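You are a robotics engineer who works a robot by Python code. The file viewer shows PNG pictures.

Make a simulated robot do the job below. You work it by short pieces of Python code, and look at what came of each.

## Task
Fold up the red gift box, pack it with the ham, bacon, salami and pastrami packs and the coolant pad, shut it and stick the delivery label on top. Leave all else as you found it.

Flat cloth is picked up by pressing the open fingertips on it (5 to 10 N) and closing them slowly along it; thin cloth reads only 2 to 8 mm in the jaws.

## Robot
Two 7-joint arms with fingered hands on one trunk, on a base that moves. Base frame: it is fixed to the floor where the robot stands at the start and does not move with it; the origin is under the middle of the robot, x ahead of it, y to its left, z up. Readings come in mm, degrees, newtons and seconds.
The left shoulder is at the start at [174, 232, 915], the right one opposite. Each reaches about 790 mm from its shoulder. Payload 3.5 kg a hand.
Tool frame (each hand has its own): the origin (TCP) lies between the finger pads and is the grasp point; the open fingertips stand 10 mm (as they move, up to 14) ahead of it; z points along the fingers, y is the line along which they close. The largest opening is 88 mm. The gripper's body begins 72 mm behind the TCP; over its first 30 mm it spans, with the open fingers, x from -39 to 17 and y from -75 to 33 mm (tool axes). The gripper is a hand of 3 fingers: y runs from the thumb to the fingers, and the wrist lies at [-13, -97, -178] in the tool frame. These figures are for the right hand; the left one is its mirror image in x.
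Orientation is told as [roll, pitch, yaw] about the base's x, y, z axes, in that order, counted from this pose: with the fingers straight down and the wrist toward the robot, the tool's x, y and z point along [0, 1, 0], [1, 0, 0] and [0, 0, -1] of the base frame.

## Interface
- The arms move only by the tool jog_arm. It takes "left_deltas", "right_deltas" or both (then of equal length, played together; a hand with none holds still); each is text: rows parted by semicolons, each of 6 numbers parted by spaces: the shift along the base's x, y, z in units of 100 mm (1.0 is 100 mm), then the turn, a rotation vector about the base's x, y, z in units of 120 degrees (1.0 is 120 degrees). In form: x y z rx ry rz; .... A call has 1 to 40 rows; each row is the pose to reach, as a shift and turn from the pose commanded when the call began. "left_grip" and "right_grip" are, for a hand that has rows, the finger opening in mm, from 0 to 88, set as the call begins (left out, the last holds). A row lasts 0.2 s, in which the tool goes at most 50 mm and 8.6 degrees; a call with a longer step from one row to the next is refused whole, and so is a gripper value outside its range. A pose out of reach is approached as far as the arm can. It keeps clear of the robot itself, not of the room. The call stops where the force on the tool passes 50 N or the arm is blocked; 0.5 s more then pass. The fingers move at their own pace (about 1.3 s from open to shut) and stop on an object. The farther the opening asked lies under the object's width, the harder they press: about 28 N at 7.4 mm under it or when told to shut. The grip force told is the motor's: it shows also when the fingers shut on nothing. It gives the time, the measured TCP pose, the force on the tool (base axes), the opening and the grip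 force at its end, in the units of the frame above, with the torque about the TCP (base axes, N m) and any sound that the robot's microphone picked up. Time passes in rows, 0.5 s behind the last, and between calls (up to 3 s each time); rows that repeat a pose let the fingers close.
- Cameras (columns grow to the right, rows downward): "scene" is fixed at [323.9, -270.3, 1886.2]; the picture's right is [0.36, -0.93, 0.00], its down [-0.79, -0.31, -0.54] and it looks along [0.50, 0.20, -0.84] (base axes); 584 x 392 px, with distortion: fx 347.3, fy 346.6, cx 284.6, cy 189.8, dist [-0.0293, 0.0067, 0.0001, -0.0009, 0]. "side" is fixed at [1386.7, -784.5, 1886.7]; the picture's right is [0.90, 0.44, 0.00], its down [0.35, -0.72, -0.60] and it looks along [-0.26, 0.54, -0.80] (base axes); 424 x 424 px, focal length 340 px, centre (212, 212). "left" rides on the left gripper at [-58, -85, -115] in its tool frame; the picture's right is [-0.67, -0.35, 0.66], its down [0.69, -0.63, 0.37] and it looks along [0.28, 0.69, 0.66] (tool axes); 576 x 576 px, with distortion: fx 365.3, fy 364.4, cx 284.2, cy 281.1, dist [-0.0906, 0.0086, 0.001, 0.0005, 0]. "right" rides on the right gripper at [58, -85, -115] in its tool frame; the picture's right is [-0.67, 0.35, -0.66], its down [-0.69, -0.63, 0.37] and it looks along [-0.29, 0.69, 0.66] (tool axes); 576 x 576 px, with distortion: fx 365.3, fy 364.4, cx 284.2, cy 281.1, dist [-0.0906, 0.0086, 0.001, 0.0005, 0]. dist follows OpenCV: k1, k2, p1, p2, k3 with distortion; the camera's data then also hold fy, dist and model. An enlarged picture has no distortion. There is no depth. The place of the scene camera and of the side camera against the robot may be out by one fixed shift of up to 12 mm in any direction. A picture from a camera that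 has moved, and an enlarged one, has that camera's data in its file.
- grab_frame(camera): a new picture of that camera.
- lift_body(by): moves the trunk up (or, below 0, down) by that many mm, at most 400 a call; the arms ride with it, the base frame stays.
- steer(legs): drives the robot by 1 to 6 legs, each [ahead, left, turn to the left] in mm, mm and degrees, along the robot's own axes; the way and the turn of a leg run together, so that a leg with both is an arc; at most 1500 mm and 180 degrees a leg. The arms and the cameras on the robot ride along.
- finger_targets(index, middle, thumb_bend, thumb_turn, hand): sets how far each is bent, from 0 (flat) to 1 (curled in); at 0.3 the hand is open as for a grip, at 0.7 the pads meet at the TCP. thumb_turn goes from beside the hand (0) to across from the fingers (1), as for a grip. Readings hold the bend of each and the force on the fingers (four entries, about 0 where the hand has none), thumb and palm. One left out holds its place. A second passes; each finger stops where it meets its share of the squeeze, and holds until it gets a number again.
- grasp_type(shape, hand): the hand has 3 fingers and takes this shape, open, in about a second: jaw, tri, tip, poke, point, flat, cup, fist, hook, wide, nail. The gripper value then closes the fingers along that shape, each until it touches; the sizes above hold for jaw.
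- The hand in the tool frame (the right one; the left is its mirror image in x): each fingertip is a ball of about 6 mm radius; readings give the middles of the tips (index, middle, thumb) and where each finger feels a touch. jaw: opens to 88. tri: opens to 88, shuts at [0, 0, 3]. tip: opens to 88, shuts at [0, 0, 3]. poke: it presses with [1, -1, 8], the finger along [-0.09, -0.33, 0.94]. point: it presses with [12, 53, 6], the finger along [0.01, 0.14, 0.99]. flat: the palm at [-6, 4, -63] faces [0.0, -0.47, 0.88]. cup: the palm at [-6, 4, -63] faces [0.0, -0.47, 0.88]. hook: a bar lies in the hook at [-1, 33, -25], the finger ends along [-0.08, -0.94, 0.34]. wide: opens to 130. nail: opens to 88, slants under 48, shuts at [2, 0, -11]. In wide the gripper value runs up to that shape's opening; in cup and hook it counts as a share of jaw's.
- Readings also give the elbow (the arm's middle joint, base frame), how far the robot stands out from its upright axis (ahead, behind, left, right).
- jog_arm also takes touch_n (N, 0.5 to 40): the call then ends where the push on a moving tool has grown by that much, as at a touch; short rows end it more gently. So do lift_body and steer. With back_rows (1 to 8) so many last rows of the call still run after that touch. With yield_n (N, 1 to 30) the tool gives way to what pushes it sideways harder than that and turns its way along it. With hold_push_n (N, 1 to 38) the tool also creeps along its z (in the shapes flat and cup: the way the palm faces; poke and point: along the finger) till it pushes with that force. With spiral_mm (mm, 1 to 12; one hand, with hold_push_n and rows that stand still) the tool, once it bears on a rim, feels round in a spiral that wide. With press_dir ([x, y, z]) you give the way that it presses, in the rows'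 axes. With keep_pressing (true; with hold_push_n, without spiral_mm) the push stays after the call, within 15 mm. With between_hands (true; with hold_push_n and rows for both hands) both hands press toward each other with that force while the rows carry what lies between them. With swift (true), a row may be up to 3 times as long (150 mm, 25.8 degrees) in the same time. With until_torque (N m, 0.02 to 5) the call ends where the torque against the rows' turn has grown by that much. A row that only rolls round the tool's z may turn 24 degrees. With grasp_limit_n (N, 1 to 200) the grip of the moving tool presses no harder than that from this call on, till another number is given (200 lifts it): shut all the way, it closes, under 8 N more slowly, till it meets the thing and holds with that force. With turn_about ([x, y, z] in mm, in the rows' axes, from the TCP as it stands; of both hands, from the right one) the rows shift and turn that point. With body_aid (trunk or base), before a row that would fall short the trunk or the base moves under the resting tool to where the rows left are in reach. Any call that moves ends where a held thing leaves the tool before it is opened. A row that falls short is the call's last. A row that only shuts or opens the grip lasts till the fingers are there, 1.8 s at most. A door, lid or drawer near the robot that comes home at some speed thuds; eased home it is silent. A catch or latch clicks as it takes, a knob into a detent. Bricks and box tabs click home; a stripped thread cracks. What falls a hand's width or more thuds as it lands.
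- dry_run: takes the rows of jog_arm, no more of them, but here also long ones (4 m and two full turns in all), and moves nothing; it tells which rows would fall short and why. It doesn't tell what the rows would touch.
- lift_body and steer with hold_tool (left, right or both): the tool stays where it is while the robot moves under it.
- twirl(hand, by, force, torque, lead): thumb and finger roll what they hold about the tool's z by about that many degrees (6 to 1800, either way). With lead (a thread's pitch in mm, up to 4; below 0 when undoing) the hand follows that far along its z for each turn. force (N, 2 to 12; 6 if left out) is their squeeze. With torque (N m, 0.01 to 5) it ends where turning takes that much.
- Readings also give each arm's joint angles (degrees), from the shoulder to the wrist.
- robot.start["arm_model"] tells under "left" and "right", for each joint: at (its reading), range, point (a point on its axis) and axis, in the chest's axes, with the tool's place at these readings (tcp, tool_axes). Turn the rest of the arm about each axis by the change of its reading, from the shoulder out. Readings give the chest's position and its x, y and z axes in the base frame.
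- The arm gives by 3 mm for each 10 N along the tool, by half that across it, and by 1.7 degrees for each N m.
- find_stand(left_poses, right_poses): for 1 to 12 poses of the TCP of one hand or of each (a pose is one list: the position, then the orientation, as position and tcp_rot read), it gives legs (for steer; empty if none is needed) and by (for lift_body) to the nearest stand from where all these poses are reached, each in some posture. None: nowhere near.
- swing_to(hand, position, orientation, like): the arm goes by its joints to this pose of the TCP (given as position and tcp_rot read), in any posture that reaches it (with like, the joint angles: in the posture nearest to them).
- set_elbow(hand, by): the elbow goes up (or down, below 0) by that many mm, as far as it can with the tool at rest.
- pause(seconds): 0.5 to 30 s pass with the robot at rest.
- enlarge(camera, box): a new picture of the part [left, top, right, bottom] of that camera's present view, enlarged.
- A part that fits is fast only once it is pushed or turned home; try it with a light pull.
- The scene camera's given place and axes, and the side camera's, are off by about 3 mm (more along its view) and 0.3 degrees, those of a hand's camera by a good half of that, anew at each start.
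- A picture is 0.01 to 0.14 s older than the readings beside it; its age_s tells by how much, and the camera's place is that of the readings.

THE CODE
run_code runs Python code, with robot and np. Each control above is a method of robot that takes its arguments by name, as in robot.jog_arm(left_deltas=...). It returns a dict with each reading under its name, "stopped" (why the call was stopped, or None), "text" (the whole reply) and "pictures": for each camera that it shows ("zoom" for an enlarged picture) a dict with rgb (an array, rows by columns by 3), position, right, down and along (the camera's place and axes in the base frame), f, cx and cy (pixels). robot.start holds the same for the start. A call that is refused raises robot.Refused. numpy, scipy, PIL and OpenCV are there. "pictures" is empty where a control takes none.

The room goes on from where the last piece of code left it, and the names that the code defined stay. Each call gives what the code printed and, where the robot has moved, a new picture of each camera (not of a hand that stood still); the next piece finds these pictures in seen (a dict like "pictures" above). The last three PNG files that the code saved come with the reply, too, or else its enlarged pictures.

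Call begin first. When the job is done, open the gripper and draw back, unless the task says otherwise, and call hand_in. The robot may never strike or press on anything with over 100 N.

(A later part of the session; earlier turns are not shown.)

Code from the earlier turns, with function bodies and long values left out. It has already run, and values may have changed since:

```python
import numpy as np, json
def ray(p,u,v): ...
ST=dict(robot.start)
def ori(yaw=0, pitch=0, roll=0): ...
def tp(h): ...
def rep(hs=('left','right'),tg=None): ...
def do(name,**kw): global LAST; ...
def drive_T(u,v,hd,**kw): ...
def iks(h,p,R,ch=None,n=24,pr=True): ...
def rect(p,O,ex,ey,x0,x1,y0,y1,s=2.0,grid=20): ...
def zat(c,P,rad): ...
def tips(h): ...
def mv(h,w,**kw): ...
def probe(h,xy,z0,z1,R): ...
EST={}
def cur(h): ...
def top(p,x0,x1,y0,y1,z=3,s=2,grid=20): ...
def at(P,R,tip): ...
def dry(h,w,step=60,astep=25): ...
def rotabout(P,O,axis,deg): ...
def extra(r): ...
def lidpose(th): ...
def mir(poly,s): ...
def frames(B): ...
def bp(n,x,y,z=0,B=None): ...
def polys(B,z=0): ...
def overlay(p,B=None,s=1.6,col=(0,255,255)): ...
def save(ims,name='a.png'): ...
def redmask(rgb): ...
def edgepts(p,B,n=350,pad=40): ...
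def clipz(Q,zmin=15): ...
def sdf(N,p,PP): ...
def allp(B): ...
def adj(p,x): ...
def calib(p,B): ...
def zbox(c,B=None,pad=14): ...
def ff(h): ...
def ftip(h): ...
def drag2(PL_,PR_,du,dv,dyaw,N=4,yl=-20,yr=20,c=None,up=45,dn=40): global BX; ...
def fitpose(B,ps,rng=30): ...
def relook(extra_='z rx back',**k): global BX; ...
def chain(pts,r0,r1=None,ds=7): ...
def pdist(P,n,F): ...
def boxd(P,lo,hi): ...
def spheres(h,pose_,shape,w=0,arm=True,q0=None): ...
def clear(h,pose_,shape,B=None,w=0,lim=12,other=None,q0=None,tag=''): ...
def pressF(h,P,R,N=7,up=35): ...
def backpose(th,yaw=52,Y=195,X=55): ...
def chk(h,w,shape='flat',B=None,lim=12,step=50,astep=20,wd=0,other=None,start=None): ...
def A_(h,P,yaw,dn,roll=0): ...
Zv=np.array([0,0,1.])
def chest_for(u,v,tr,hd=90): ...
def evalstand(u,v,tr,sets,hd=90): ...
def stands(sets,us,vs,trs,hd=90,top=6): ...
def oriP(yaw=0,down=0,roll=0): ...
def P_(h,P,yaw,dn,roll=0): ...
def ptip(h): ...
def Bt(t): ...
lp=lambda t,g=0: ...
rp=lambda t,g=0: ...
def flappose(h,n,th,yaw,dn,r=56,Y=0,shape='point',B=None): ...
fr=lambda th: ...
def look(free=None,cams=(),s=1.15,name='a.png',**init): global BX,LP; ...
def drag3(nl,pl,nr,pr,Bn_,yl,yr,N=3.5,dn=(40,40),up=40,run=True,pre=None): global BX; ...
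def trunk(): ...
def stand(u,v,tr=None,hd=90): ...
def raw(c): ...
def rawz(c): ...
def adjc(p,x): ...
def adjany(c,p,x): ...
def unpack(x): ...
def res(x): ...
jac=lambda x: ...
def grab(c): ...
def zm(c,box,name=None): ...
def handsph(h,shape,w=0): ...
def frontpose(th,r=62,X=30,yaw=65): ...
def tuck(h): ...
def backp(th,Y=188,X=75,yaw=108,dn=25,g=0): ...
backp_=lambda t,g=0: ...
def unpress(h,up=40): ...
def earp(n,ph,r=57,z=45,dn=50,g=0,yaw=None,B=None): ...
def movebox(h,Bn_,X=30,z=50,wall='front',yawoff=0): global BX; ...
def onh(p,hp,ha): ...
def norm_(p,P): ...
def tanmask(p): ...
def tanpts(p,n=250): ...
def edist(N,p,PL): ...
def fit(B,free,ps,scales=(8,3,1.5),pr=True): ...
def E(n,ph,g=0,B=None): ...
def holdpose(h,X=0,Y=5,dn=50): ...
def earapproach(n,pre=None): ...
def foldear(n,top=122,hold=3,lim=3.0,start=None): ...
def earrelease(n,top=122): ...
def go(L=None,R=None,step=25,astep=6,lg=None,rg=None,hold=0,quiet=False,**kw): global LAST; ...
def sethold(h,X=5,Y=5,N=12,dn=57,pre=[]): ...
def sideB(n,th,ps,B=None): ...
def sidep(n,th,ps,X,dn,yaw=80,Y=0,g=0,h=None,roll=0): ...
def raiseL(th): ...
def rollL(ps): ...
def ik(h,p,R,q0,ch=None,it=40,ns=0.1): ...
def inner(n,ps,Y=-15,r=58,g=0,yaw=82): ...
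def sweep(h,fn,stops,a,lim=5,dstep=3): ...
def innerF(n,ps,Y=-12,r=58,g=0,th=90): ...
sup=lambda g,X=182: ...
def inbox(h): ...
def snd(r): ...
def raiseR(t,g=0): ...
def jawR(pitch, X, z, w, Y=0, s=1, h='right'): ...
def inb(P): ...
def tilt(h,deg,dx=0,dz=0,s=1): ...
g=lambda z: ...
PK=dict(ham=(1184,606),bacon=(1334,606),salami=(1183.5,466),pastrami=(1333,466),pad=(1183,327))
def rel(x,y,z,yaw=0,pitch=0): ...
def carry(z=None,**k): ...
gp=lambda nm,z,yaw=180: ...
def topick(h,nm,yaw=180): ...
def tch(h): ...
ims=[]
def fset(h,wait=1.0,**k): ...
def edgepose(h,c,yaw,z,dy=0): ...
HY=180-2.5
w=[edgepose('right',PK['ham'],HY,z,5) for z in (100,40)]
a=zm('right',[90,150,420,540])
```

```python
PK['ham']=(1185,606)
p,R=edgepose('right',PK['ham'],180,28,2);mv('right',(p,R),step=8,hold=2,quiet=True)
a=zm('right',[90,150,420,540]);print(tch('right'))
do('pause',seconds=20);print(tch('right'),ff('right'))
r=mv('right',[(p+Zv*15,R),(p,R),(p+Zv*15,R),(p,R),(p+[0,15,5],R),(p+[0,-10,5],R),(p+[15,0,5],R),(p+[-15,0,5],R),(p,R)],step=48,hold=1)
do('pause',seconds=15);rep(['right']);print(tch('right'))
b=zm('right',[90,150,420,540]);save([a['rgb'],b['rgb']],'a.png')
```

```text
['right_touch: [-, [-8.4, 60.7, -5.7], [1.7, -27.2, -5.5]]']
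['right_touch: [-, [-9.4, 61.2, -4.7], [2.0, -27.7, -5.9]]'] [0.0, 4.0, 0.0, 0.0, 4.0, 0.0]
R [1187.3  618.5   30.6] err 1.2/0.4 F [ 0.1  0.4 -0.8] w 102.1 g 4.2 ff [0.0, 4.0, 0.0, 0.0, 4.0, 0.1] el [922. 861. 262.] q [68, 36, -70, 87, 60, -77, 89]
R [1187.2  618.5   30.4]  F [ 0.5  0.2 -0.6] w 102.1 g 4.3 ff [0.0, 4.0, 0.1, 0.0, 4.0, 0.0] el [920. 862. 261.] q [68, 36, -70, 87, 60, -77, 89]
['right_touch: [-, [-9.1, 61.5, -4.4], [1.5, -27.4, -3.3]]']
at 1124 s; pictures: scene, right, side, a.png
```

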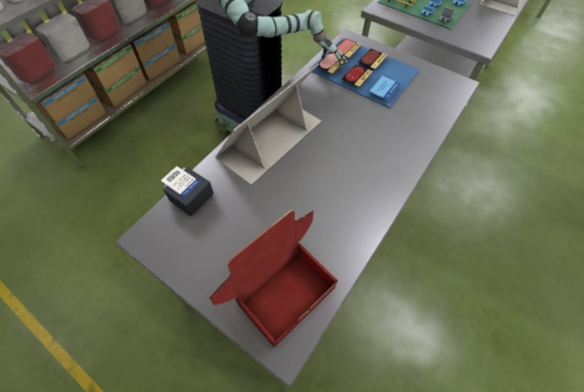

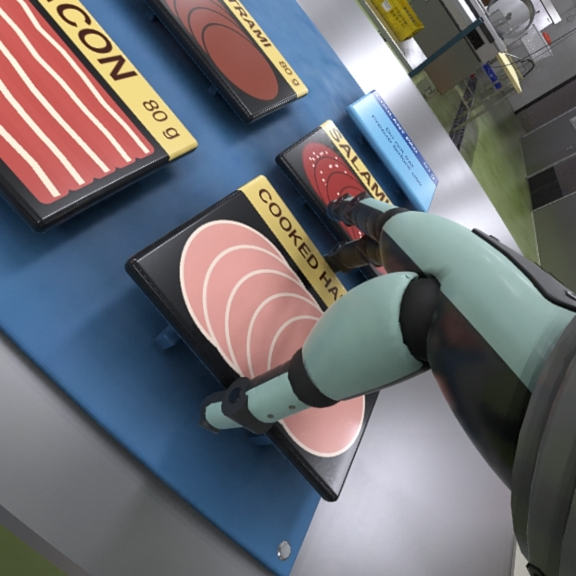

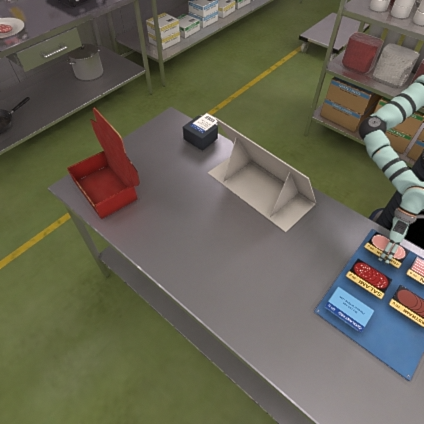

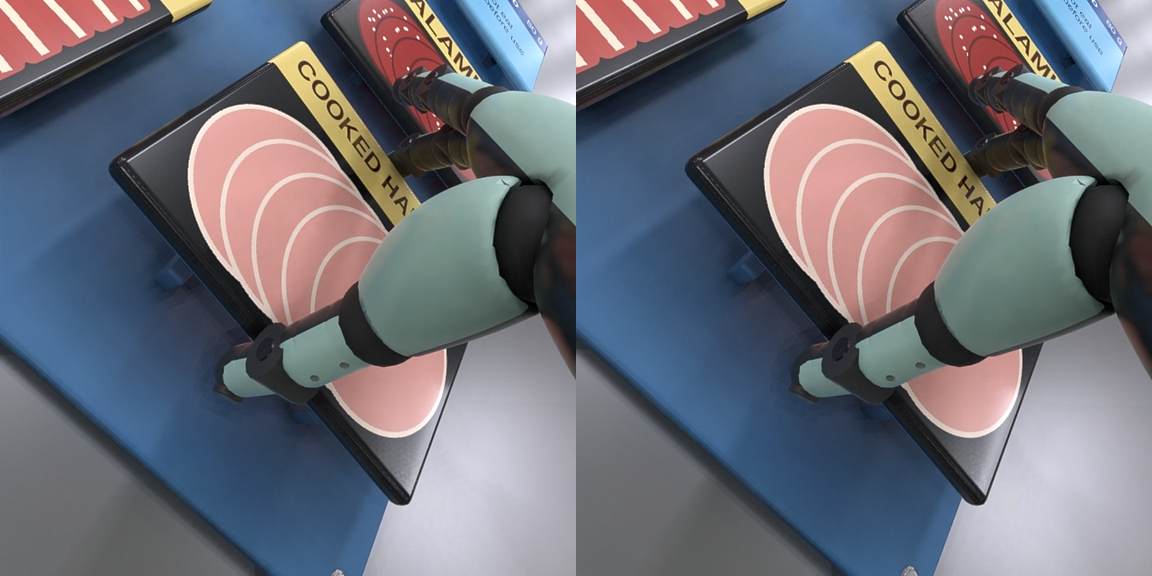

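```python
mv('right',[edgepose('right',PK['ham'],180,90,2),edgepose('right',(1075,680),185,170,2)],step=15)
rep(['left']);x=edgepose('left',PK['bacon'],180,120,5);iks('left',*x)
do('grasp_type',shape='jaw',hand='left');do('pause',seconds=1)
fset('left',index=0.0,middle=0.19,thumb_bend=0.33,thumb_turn=1.0,wait=2)
```

```text
R [1076.6  691.9  171.7] err 1.7/0.5 F [ 0.6 -0.2 -0.6] w 102.0 g 3.7 ff [0.0, 3.7, 0.0, 0.0, 3.8, 0.0] el [795. 924. 357.] q [71, 68, -61, 120, 81, -84, 86]
L [1449.   749.2  200.9]  F [-0.3 -0.6 -0.6] w 89.3 g 0.1 ff [0.1, 0.1, 0.0, 0.0, 0.0, 0.1] el [1727.  972.  486.] q [113, 83, -108, 133, 77, -54, 81]
   left [69, 37, -55, 93, 70, -95, 87] marg 51 elbow [1597.  857.  270.] wrist [1354.  707.  302.]
   left [97, 44, -97, 93, -138, 65, -118] marg 26 elbow [1587.  839.  406.] wrist [1354.  707.  302.]
   left [124, 31, -137, 93, 80, -31, 107] marg 10 elbow [1492.  852.  508.] wrist [1354.  707.  302.]
   left [47, -15, 7, 92, 126, 114, 143] marg 8 elbow [1391.  943.  144.] wrist [1354.  707.  302.]
left [0.0, 0.19, 0.33, 1.0] [[-9.6, 80.1, -18.4], [8.1, 66.0, 0.0], [0.1, -46.9, 2.4]] [0.0, 0.0, 0.0, 0.1, 0.0, 0.0] []
at 1134 s; pictures: scene, right, left, side
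```

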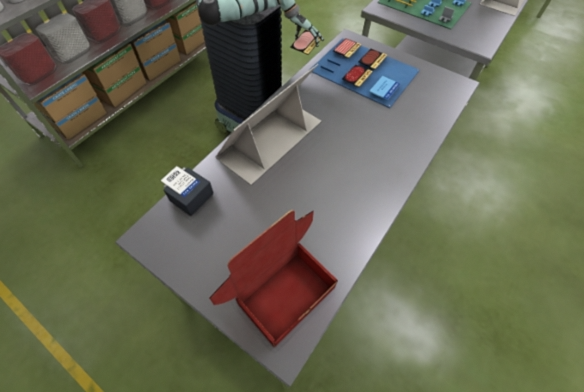

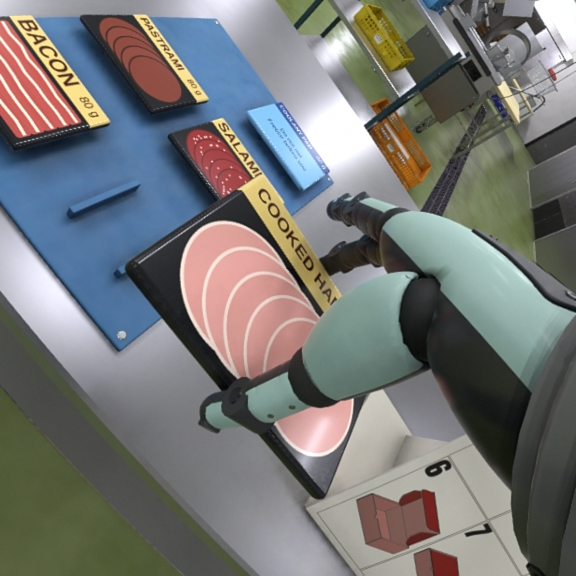

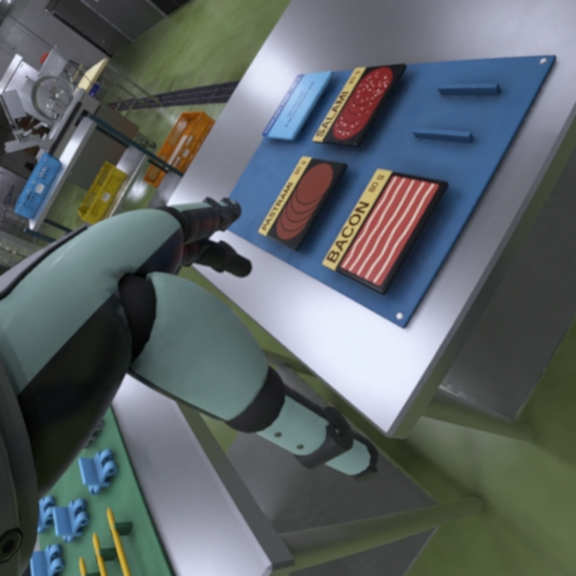

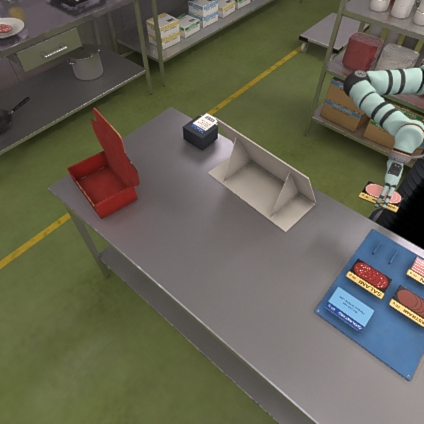

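```python
def packtilt(h):
    p,R=tp(h);Z=grab(h);return rect(Z,p-R[:,2]*8.5,R[:,0],-R[:,1],-85,85,-80,50,s=3,grid=10)
mv('right',edgepose('right',(1185,606),180,70,2),step=15,hold=1);i1=packtilt('right')
mv('right',(None,None),hold=1,grasp_limit_n=26,quiet=True)
fset('right',thumb_bend=0.66,wait=2);rep(['right'])
do('pause',seconds=10);i2=packtilt('right');print(tch('right'),ff('right'))
save([i1,i2],'a.png');save(zat('left',[1185,606,75],90)['rgb'],'b.png')
```

```text
R [1189.4  620.1   72.4] err 1.6/0.1 F [ 0.1  0.4 -0.5] w 102.0 g 3.5 ff [0.1, 3.6, 0.0, 0.1, 3.6, 0.1] el [920. 854. 278.] q [72, 38, -68, 92, 65, -83, 91]
right [0.0, 0.19, 0.33, 1.0] [[10.2, 81.2, -20.6], [-9.3, 64.6, -0.1], [-3.2, -38.3, 3.7]] [0.1, 0.0, 0.0, 0.1, 0.1, 0.0] []
R [1189.4  620.1   72.6]  F [-0.7 -0.1  0.5] w 106.9 g 0.0 ff [0.1, 0.0, 0.0, 0.1, 0.1, 0.0] el [920. 854. 278.] q [72, 38, -68, 92, 65, -83, 91]
[] [0.1, 0.1, 0.0, 0.1, 0.0, 0.1]
at 1151 s; pictures: scene, right, side, a.png, b.png
```

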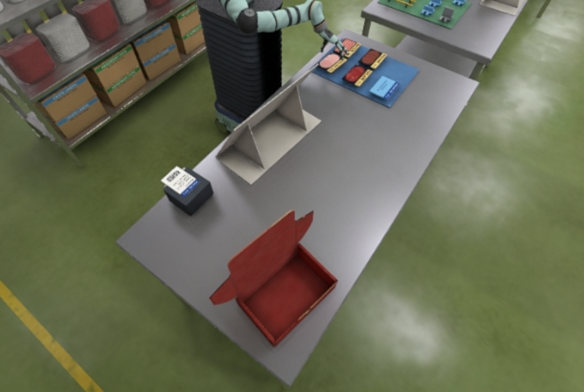

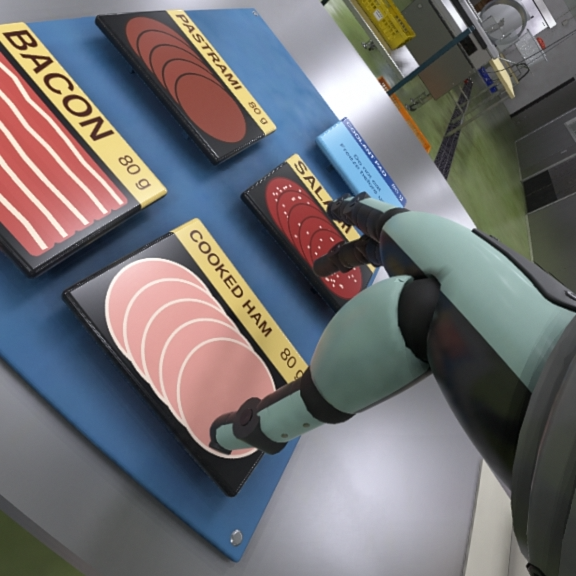

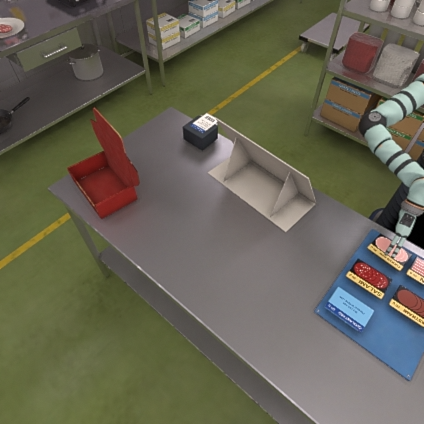

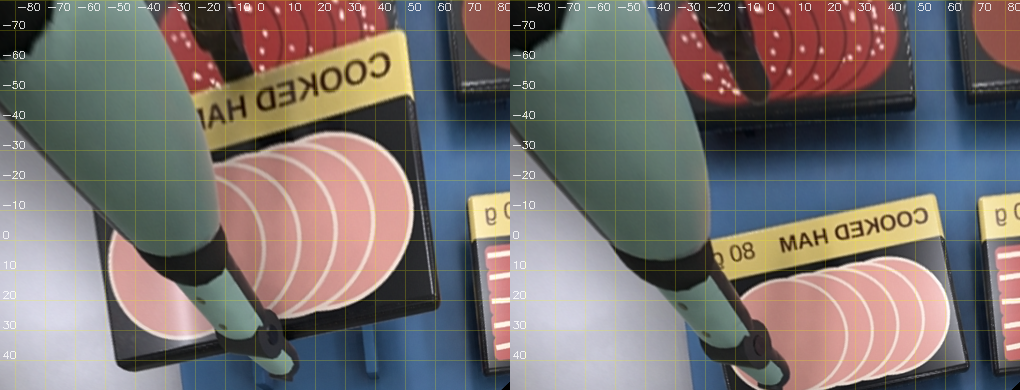

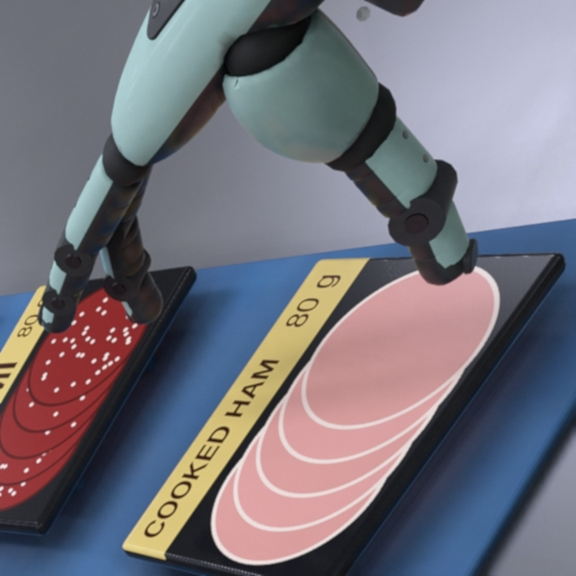

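```python
Z=grab('right');p,R=tp('right')
def intool(uv,zt=-8.5):
    o,d=ray(Z,*uv);o=(o-p)@R;d=d@R;return (o+d*(zt-o[2])/d[2]).round(1)
c=[intool(uv) for uv in [(127,265),(262,175),(335,498)]];print(c,(c[1]+c[2])/2,np.linalg.norm(c[0]-c[1]),np.linalg.norm(c[0]-c[2]))
A=zat('right',[1185,610,25],90);B=zat('left',[1185,610,25],100)
save([top(A,1100,1280,530,690,z=26,s=3),top(B,1100,1280,530,690,z=26,s=3)],'b.png')
```

```text
[array([ 61.1, -21.6,  -8.5]), array([49. , 68. , -8.5]), array([-53. , -38.4,  -8.5])] [-2.  14.8 -8.5] 90.41332866342218 115.33017818420294
at 1151 s; pictures: b.png
```

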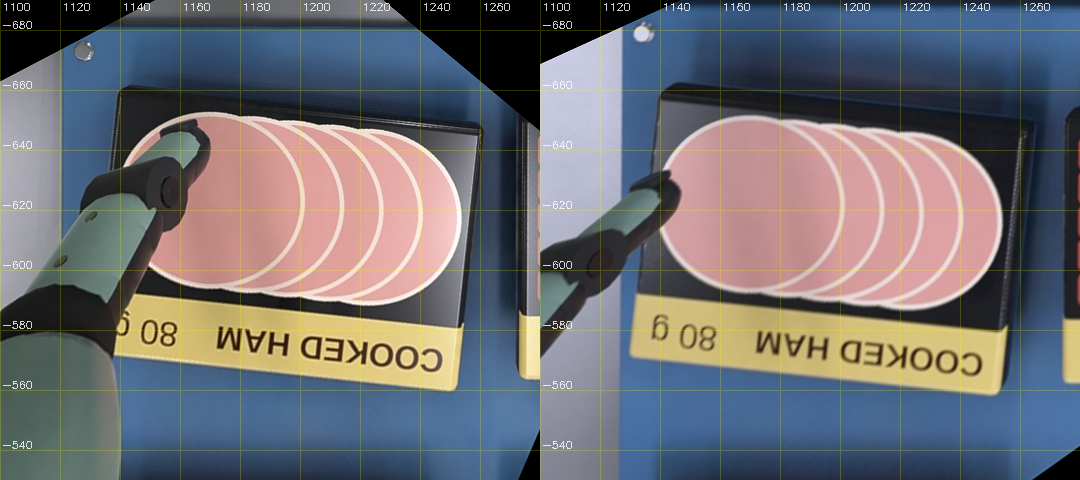

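```python
def edgepose(h,c,yaw,z,dy=0):
    s=1 if h=='right' else -1;a=np.array([-9.2*s,66,0.3]);b=np.array([1.8*s,-35,4.0]);y=(a-b)/np.linalg.norm(a-b)
    y[2]*=0.4;y/=np.linalg.norm(y)
    zz=np.array([0,0,1.]);zz=zz-y*(zz@y);zz/=np.linalg.norm(zz);G=np.c_[np.cross(y,zz),y,zz]
    R=ori(yaw)@G.T;return at(np.array([c[0],c[1],z])+ori(yaw)[:,1]*dy,R,(a+b)/2)
def prep(h):
    mv(h,(None,None),hold=1,grasp_limit_n=200,quiet=True)
    do('grasp_type',shape='jaw',hand=h);do('pause',seconds=1)
    fset(h,index=0.0,middle=0.19,thumb_bend=0.33,thumb_turn=1.0,wait=2)
def exact(h,x,n=2):
    for i in range(n):
        e=x[0]-tp(h)[0]
        if np.linalg.norm(e)<0.9: break
        EST.pop(h,None);mv(h,(tp(h)[0]+0.8*e,x[1]),hold=1,quiet=True)
def pick(h,c,yaw,ztop=26.3,lim=18,zup=45):
    z=ztop-7.5;e=lambda zz,dy:edgepose(h,c,yaw,zz,dy)
    w=[e(z+80,5),e(z+22,5)]
    if not dry(h,w+[e(z,5)]): raise Exception('reach')
    mv(h,w[0],quiet=True);mv(h,w[1],step=15,quiet=True);r=mv(h,e(z,5),step=6,hold=1,touch_n=4,quiet=True)
    if r['stopped']: raise Exception('touch')
    mv(h,e(z,2),hold=1,grasp_limit_n=lim,quiet=True);exact(h,e(z,2));print('pos err',(tp(h)[0]-e(z,2)[0]).round(1))
    fset(h,thumb_bend=0.65,wait=1.5)
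    if ff(h)[1]<2: raise Exception('no grip')
    mv(h,e(z+zup,2),step=6,hold=2);print(tch(h))
def inhand(h,name='a.png'):
    p,R=tp(h);Z=grab(h);s=1 if h=='right' else -1
    save(rect(Z,p-R[:,2]*7.5,-R[:,0],-R[:,1],-85,85,-85,50,s=3,grid=10),name)
prep('right')
pick('right',(1195.3,609.8),180-5.7,zup=25);inhand('right')
```

```text
right [0.0, 0.19, 0.33, 1.0] [[9.8, 81.7, -21.2], [-8.7, 66.3, -1.3], [-0.2, -46.7, 1.5]] [0.0, 0.1, 0.0, 0.0, 0.0, 0.0] []
dry right 3 every row is in reach
pos err [-0.3 -0.6 -0.3]
right [0.0, 0.2, 0.07, 1.0] [[9.8, 81.7, -21.2], [-9.9, 63.4, 1.1], [8.1, -34.6, 4.8]] [0.0, 4.4, 0.0, 0.1, 3.6, 0.1] ['right_touch: [-, [-8.8, 59.4, -1.6], [6.3, -30.2, -1.7]]']
R [1197.9  624.2   46.7] err 1.3/0.3 F [ 0.3  0.6 -0.5] w 103.1 g 4.6 ff [0.0, 4.4, 0.1, 0.1, 4.4, 0.0] el [932. 857. 263.] q [70, 34, -70, 89, 61, -85, 98]
['right_touch: [-, [-9.8, 58.5, -1.5], [6.6, -29.6, -0.1]]']
at 1165 s; pictures: scene, right, side, a.png
```

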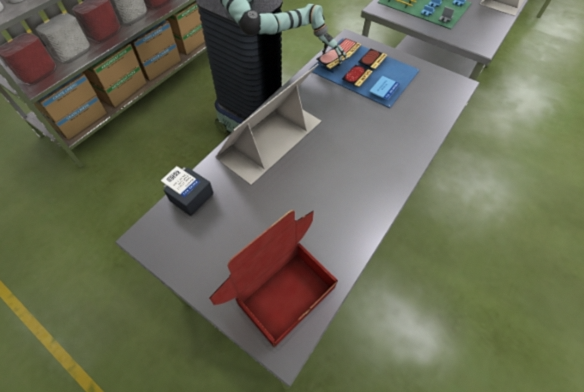

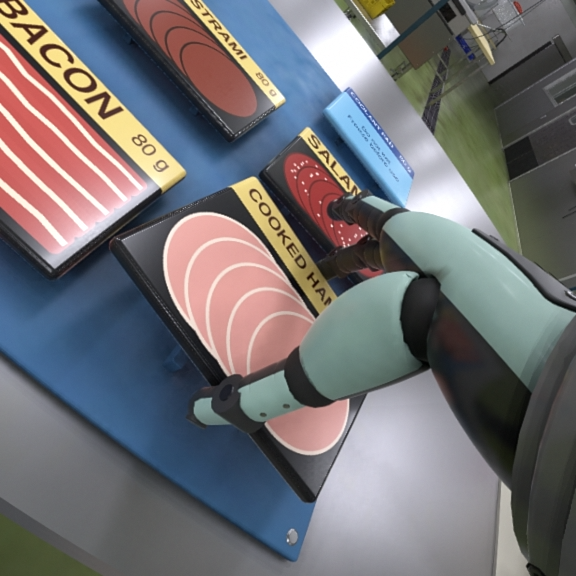

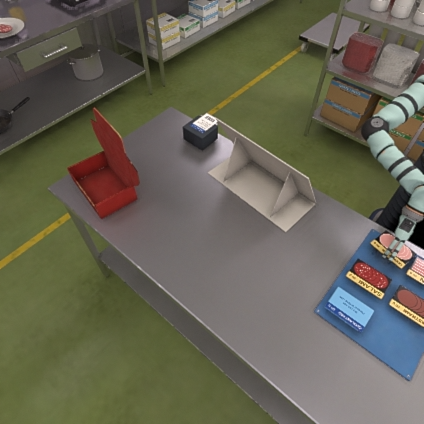

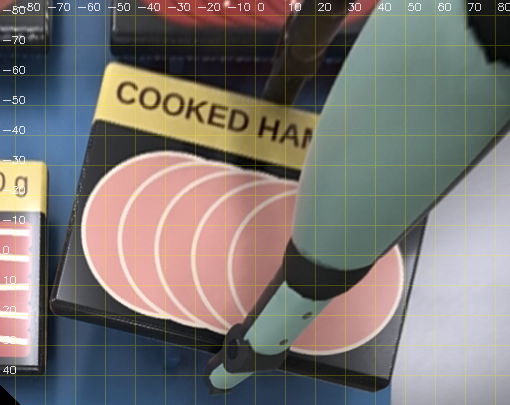

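```python
def put(h,c,yaw,zs,zt,up=70):
    e=lambda zz,dy=0:edgepose(h,c,yaw,zz,dy)
    mv(h,[e(zt)],step=12,quiet=True);mv(h,e(zs+8),step=6,quiet=True);r=mv(h,e(zs-1),step=3,hold=1,touch_n=2.5);print(tch(h))
    fset(h,thumb_bend=0.28,wait=1.5)
    p,R=cur(h);mv(h,[(p+ori(yaw)[:,1]*4,R),(p+ori(yaw)[:,1]*4+Zv*up,R)],step=10,quiet=True)
mv('right',edgepose('right',(1195.3,609.8),180-3,58,2),step=8,quiet=True)
put('right',(1254.5,466),185.3,27.5,58)
A=zat('right',[1258,466,33],100);B=zat('left',[1258,466,33],120)
save([top(A,1100,1420,380,560,z=33.8,s=1.8),top(B,1100,1420,380,560,z=33.8,s=1.8)],'b.png')
```

```text
R [1248.6  490.4   57.6] err 11.1/0.8 F [-0.7 -0.1 -0.6] w 103.1 g 4.0 ff [0.1, 4.4, 0.1, 0.0, 4.3, 0.0] el [1128.  850.  304.] q [87, 0, -60, 9, 74, -51, 33]
   ! None ['right hand out of reach, approached as far as the arm can: row 13 (row 13: the arm is stretched; short by 13.0 mm and 1.0 degrees)']
R [1249.4  492.6   56.4] err 22.1/0.9 F [ 0.1 -0.3 -1.5] w 103.1 g 5.2 ff [0.2, 4.5, 0.1, 0.0, 4.2, 0.0] el [1129.  850.  304.] q [86, 0, -60, 9, 74, -50, 33]
   ! None ['right hand out of reach, approached as far as the arm can: row 1 (row 1: the arm is stretched; short by 3.0 mm and 0.0 degrees)']
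R [1249.1  492.5   53.8] err 27.7/0.8 F [ 0.4  0.1 -1.4] w 103.1 g 4.1 ff [0.0, 4.4, 0.1, 0.0, 4.4, 0.1] el [1134.  853.  306.] q [87, -1, -60, 6, 74, -49, 31]
   ! None ['right hand out of reach, approached as far as the arm can: row 2 (row 2: the arm is stretched; short by 4.0 mm and 0.0 degrees)']
['right_touch: [-, [-9.5, 59.2, -0.7], [6.9, -30.4, -1.3]]']
right [0.0, 0.19, 0.33, 0.98] [[9.8, 81.7, -21.2], [-9.0, 66.1, -0.7], [1.9, -48.3, 2.2]] [0.0, 0.0, 0.0, 0.0, 0.1, 0.0] []
R [1248.7  493.4   51.9] err 72.3/0.2 F [ 0.8  0.1 -0.2] w 116.0 g 0.1 ff [0.0, 0.0, 0.1, 0.1, 0.0, 0.1] el [1134.  852.  306.] q [86, -1, -61, 7, 74, -50, 32]
   ! None ['right hand out of reach, approached as far as the arm can: row 1 (row 1: the arm is stretched; short by 4.0 mm and 0.0 degrees)']
at 1174 s; pictures: scene, right, side, b.png
```

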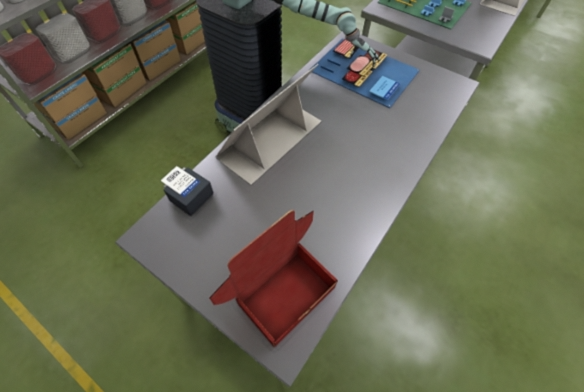

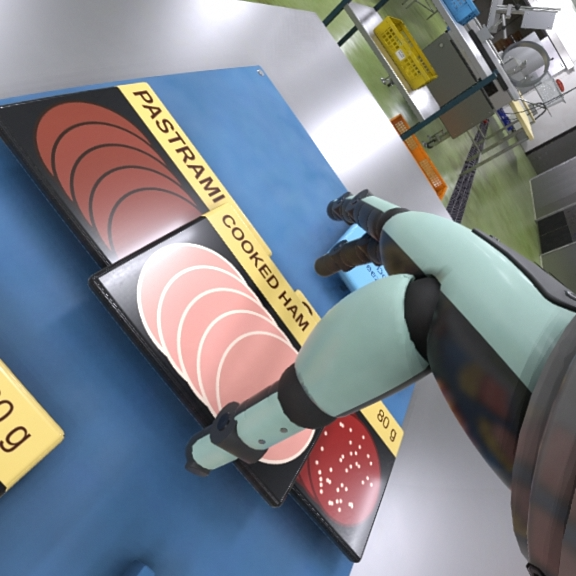

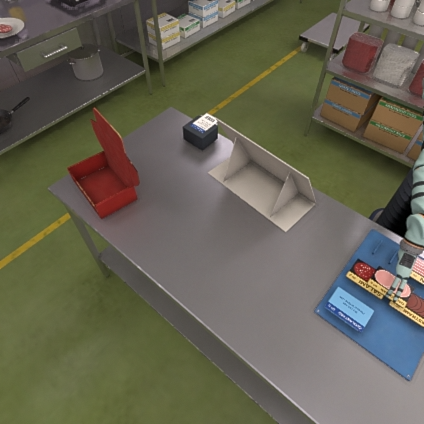

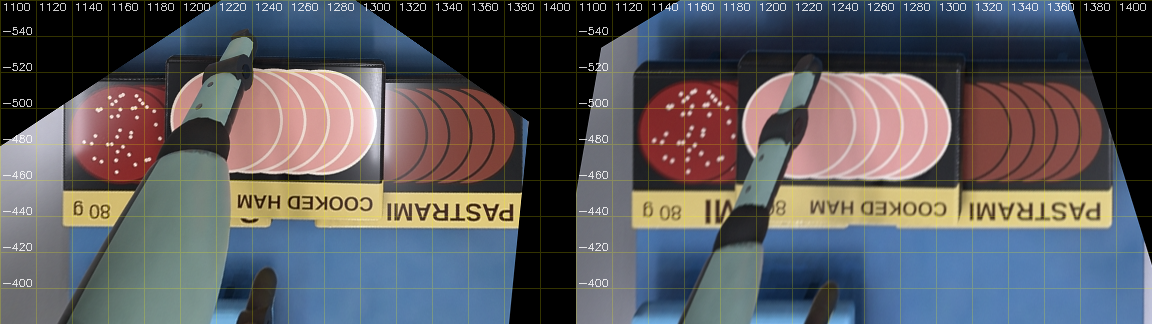

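```python
def smv(h,w,ok=False,**k):
    r=mv(h,w,**k)
    if any('out of reach' in l for l in extra(r)) or (r['stopped'] and not ok): raise Exception('move failed')
    return r
def put(h,c,yaw,zs,zt,up=70,pre=[]):
    e=lambda zz,dy=0:edgepose(h,c,yaw,zz,dy)
    if not dry(h,pre+[e(zt),e(zs-3),e(zs+up)]): raise Exception('reach')
    smv(h,pre+[e(zt)],step=12,astep=4,quiet=True);smv(h,e(zs+8),step=6,quiet=True);r=smv(h,e(zs-1),ok=True,step=3,hold=1,touch_n=2.5);print(tch(h))
    fset(h,thumb_bend=0.28,wait=1.5)
    p,R=cur(h);smv(h,[(p+ori(yaw)[:,1]*4,R),(p+ori(yaw)[:,1]*4+Zv*up,R)],step=10,quiet=True)
PK['ham']=(1253,481)
p,R=tp('right');smv('right',[(p+[0,15,25],R),(p+[-30,80,90],R),(np.array([1050,720,220.]),ori(195))],step=15)
BB=(1140,396.5)
sets=[('left',[edgepose('left',PK['bacon'],180,100),edgepose('left',PK['bacon'],180,18),edgepose('left',(1260,520),135,60),edgepose('left',BB,90,60),edgepose('left',BB,90,25)])]
stands(sets,[1000,1060,1120,1180],[1030,1070],[100,150,200,250],hd=270,top=8)
```

```text
R [1049.7  719.6  219.4] err 0.8/0.1 F [0.1 0.8 0. ] w 116.0 g 0.1 ff [0.0, 0.0, 0.0, 0.0, 0.0, 0.1] el [764. 965. 381.] q [70, 78, -53, 126, 90, -83, 78]
((1000, 1030, 200), [(7, 48)])
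((1000, 1070, 100), [(4, 44)])
((1000, 1030, 150), [(3, 38)])
((1000, 1070, 150), [(3, 50)])
((1060, 1030, 200), [(2, 65)])
((1060, 1070, 100), [(1, 72)])
((1120, 1030, 200), [(0, 68)])
((1180, 1070, 100), [(0, 99)])
at 1180 s; pictures: scene, right, side
```

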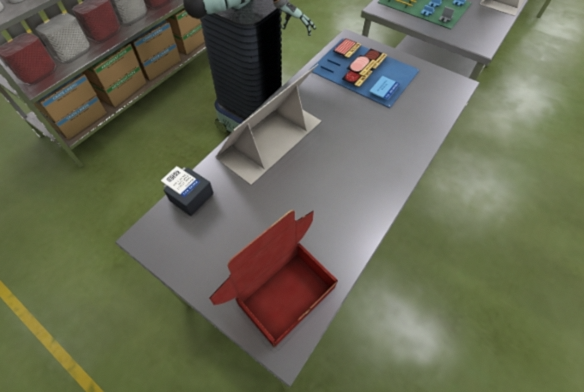

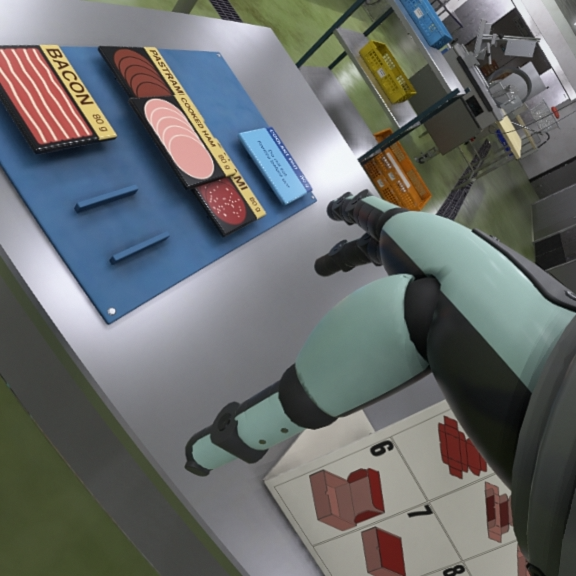

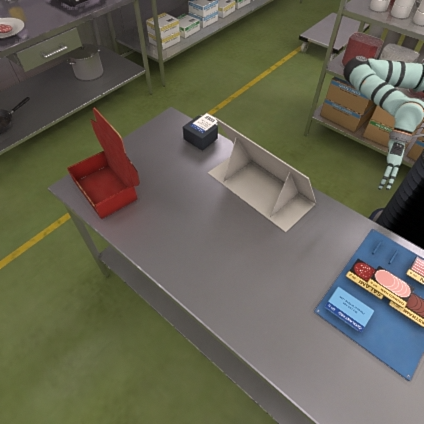

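```python
stands([('left',[edgepose('left',PK['bacon'],180,100),edgepose('left',PK['bacon'],180,18)])],[1100,1160,1220],[1120,1160,1200],[120,170,220],hd=270,top=5)
print()
stands([('left',[edgepose('left',(1230,480),135,70),edgepose('left',BB,90,70),edgepose('left',BB,90,25)])],[1000,1060,1120,1180],[1020,1050],[60,120,170],hd=270,top=6)
```

```text
((1220, 1200, 220), [(44, 84)])
((1100, 1200, 220), [(42, 74)])
((1160, 1200, 220), [(42, 79)])
((1220, 1200, 170), [(38, 91)])
((1160, 1200, 170), [(36, 86)])

((1000, 1020, 170), [(34, 76)])
((1060, 1020, 170), [(34, 78)])
((1060, 1050, 120), [(33, 85)])
((1180, 1050, 60), [(33, 95)])
((1120, 1020, 170), [(31, 80)])
((1120, 1050, 120), [(31, 86)])
at 1180 s; pictures: none, as the robot has not moved
```

```python
w=[rel(440,-170,430,15,25)]
if dry('right',w): smv('right',w)
w=[rel(520,130,230,0,0)]
if dry('left',w): smv('left',w)
stand(1160,1190,170,hd=270);rep()
prep('left')
pick('left',PK['bacon'],180,lim=14,zup=50);inhand('left')
```

```text
dry right 4 every row is in reach
R [1083.7  749.2  430.9] err 1.6/0.3 F [-0.1  0.3  0.8] w 116.0 g 0.0 ff [0.0, 0.0, 0.0, 0.0, 0.1, 0.0] el [771. 985. 464.] q [91, 85, -40, 134, 99, -90, 89]
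dry left 2 every row is in reach
L [1382.5  666.   230.2] err 2.6/0.2 F [0.5 0.  0.5] w 115.3 g 0.0 ff [0.0, 0.1, 0.0, 0.0, 0.1, 0.1] el [1632.  894.  513.] q [118, 60, -106, 113, 89, -69, 105]
base T [1164. 1192.] -90.1
L [1288.9  668.5  147.9]  F [-0.5  0.4 -0.4] w 115.3 g 0.0 ff [0.0, 0.0, 0.1, 0.0, 0.0, 0.0] el [1568.  860.  375.] q [112, 66, -88, 121, 92, -87, 111]
R [987.9 751.4 347.9]  F [ 0.3 -0.7 -0.2] w 116.0 g 0.1 ff [0.1, 0.1, 0.0, 0.0, 0.0, 0.0] el [669. 969. 378.] q [100, 91, -38, 138, 105, -92, 93]
left [0.0, 0.19, 0.33, 1.0] [[-10.4, 79.8, -20.4], [8.8, 66.5, 0.2], [-0.3, -47.8, 1.8]] [0.0, 0.0, 0.0, 0.0, 0.1, 0.1] []
dry left 4 every row is in reach
pos err [ 0.3  1.3 -0.3]
left [0.0, 0.19, 0.33, 1.0] [[-10.3, 81.4, -19.6], [8.7, 65.8, 0.1], [1.1, -33.3, 4.6]] [0.0, 5.0, 0.0, 0.0, 5.2, 0.0] ['left_touch: [-, [7.9, 62.6, -3.8], [1.2, -27.7, -3.9]]']
L [1334.5  618.6   71. ] err 1.6/0.4 F [ 0.2 -0.3 -0.6] w 102.3 g 5.5 ff [0.0, 5.3, 0.0, 0.1, 5.0, 0.0] el [1593.  866.  319.] q [96, 68, -85, 111, 79, -70, 90]
['left_touch: [-, [7.8, 62.4, -2.7], [1.0, -28.4, -3.9]]']
at 1203 s; pictures: scene, right, left, side, a.png
```

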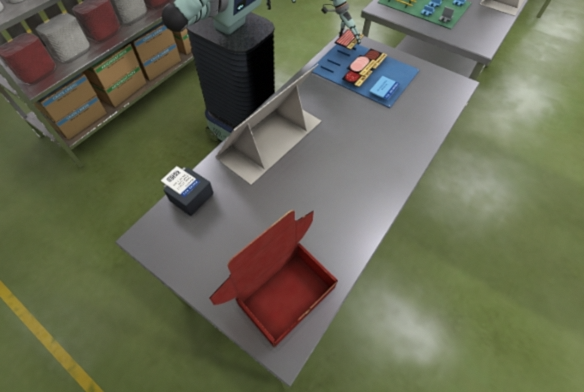

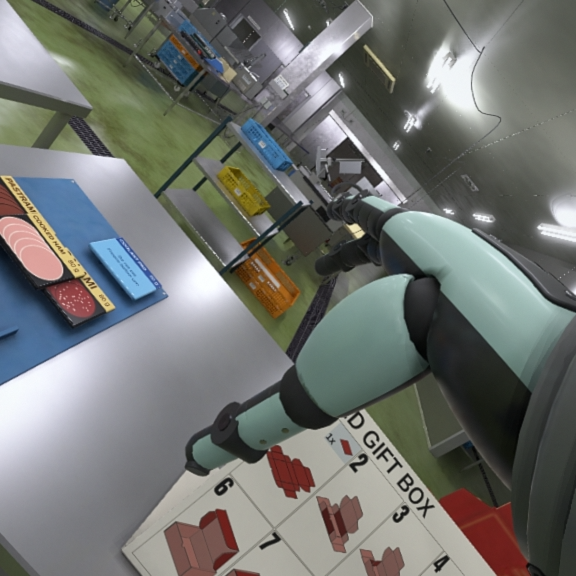

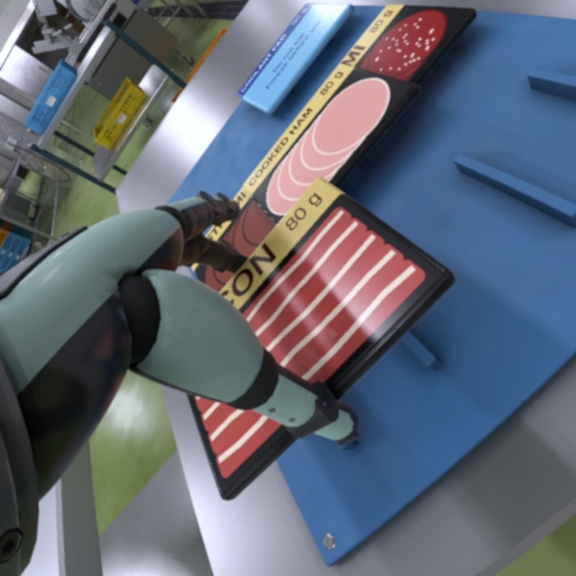

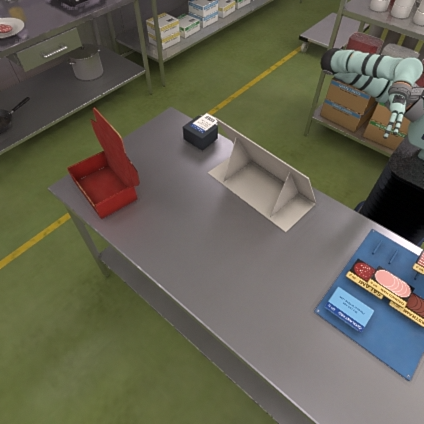

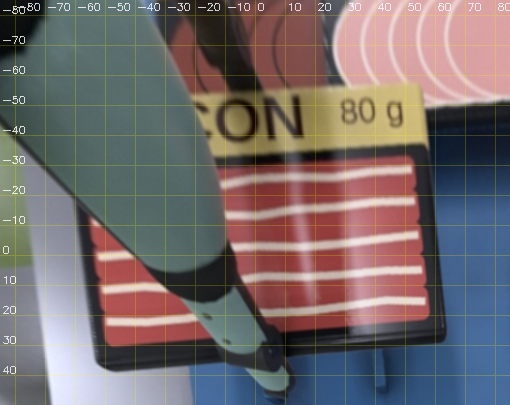

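```python
drive_T(1085,1028,270);rep(['left']);print(tch('left'))
put('left',BB,90+1.4,25.5,62,pre=[edgepose('left',(1210,440),135,68)])
A=zat('left',[1180,420,33],130)
save([top(A,1060,1340,270,560,z=33.8,s=1.8),top(zm('side',[315,225,424,385]),1060,1340,270,560,z=33.8,s=1.8)],'b.png')
```

```text
base T [1084. 1026.] -90.8
L [1247.3  452.4   69.9]  F [ 0.2  0.6 -1.1] w 102.3 g 4.9 ff [0.1, 5.2, 0.0, 0.0, 5.0, 0.0] el [1508.  702.  315.] q [96, 68, -85, 111, 79, -70, 90]
['left_touch: [-, [7.6, 61.9, -3.0], [0.8, -28.4, -3.4]]']
dry left 7 every row is in reach
L [1155.6  400.1   30. ] err 3.3/0.3 F [1.1 0.1 0.6] w 102.3 g 5.4 ff [0.0, 5.1, 0.0, 0.1, 5.2, 0.0] el [1382.  638.  231.] q [87, 36, -66, 52, 139, -85, -44]
   ! stopped in row 4 (left hand): the force on the tool changed by as much as was asked; the commanded pose now lies on the row's line, as far along as the tool got []
['left_touch: [-, [7.9, 62.3, -3.7], [1.0, -27.6, -4.2]]']
left [0.0, 0.19, 0.33, 1.0] [[-10.3, 81.4, -19.6], [8.4, 66.0, -0.2], [-1.4, -52.7, 1.4]] [0.0, 0.2, 0.0, 0.0, 0.1, 0.0] []
at 1218 s; pictures: scene, right, left, side, b.png
```

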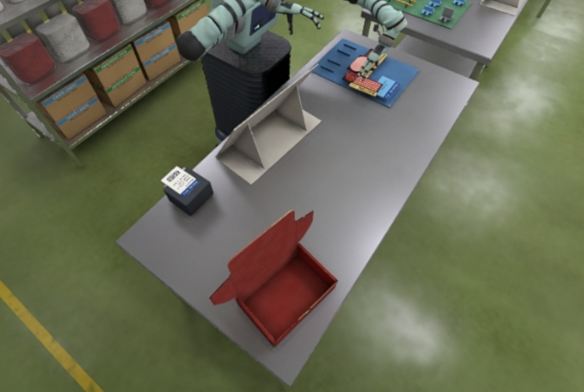

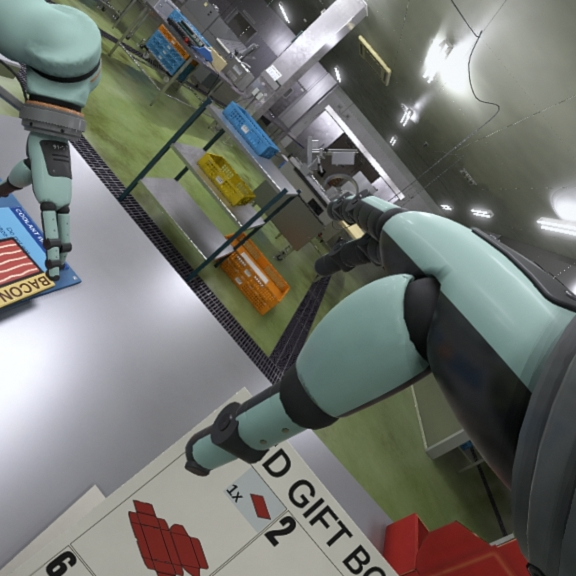

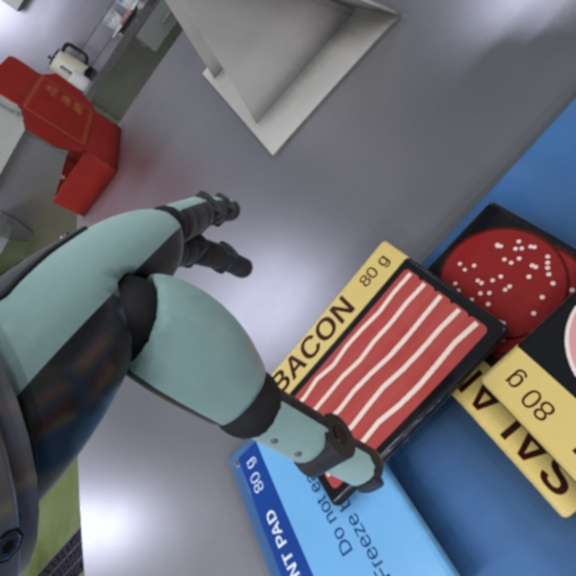

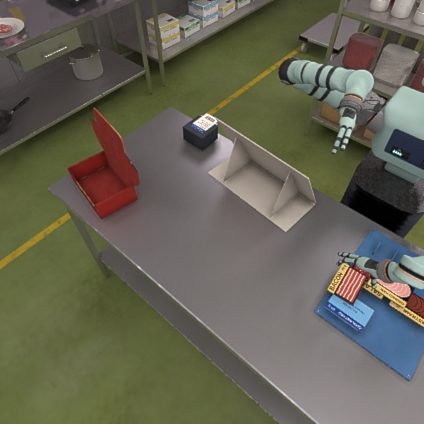

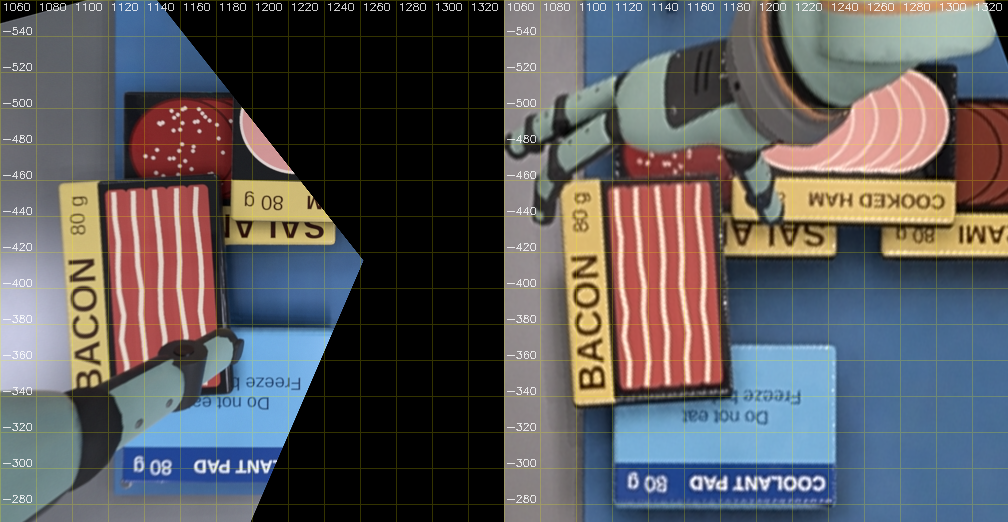

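```python
PK['bacon']=(1139,399)
p,R=cur('left');smv('left',[(p+[30,40,80],R),(np.array([1270,560,240.]),ori(160))],quiet=True)
drive_T(1085,1220,270);do('lift_body',by=230.0);carry(385)
drive_T(260,1220,270)
A=zat('right',[215,650,80],110);B=zat('left',[215,650,80],110);save([A['rgb'],B['rgb']],'a.png')
```

```text
base T [1083. 1218.] -89.7
dry left 2 every row is in reach
dry right 4 every row is in reach
L [1274.3  790.3  388.1] err 3.6/0.2 F [-0.2 -0.1 -0.9] w 118.7 g 0.1 ff [0.0, 0.1, 0.1, 0.0, 0.0, 0.0] el [1564. 1029.  578.] q [80, 80, -68, 127, 94, -74, 73]
R [896.1 788.3 385.4] err 1.9/0.2 F [-0.3  0.1  0.3] w 116.0 g 0.0 ff [0.1, 0.0, 0.0, 0.0, 0.0, 0.0] el [ 597. 1013.  547.] q [72, 76, -57, 127, 94, -81, 75]
base T [ 261. 1206.] -88.1
at 1235 s; pictures: scene, right, left, side, a.png
```

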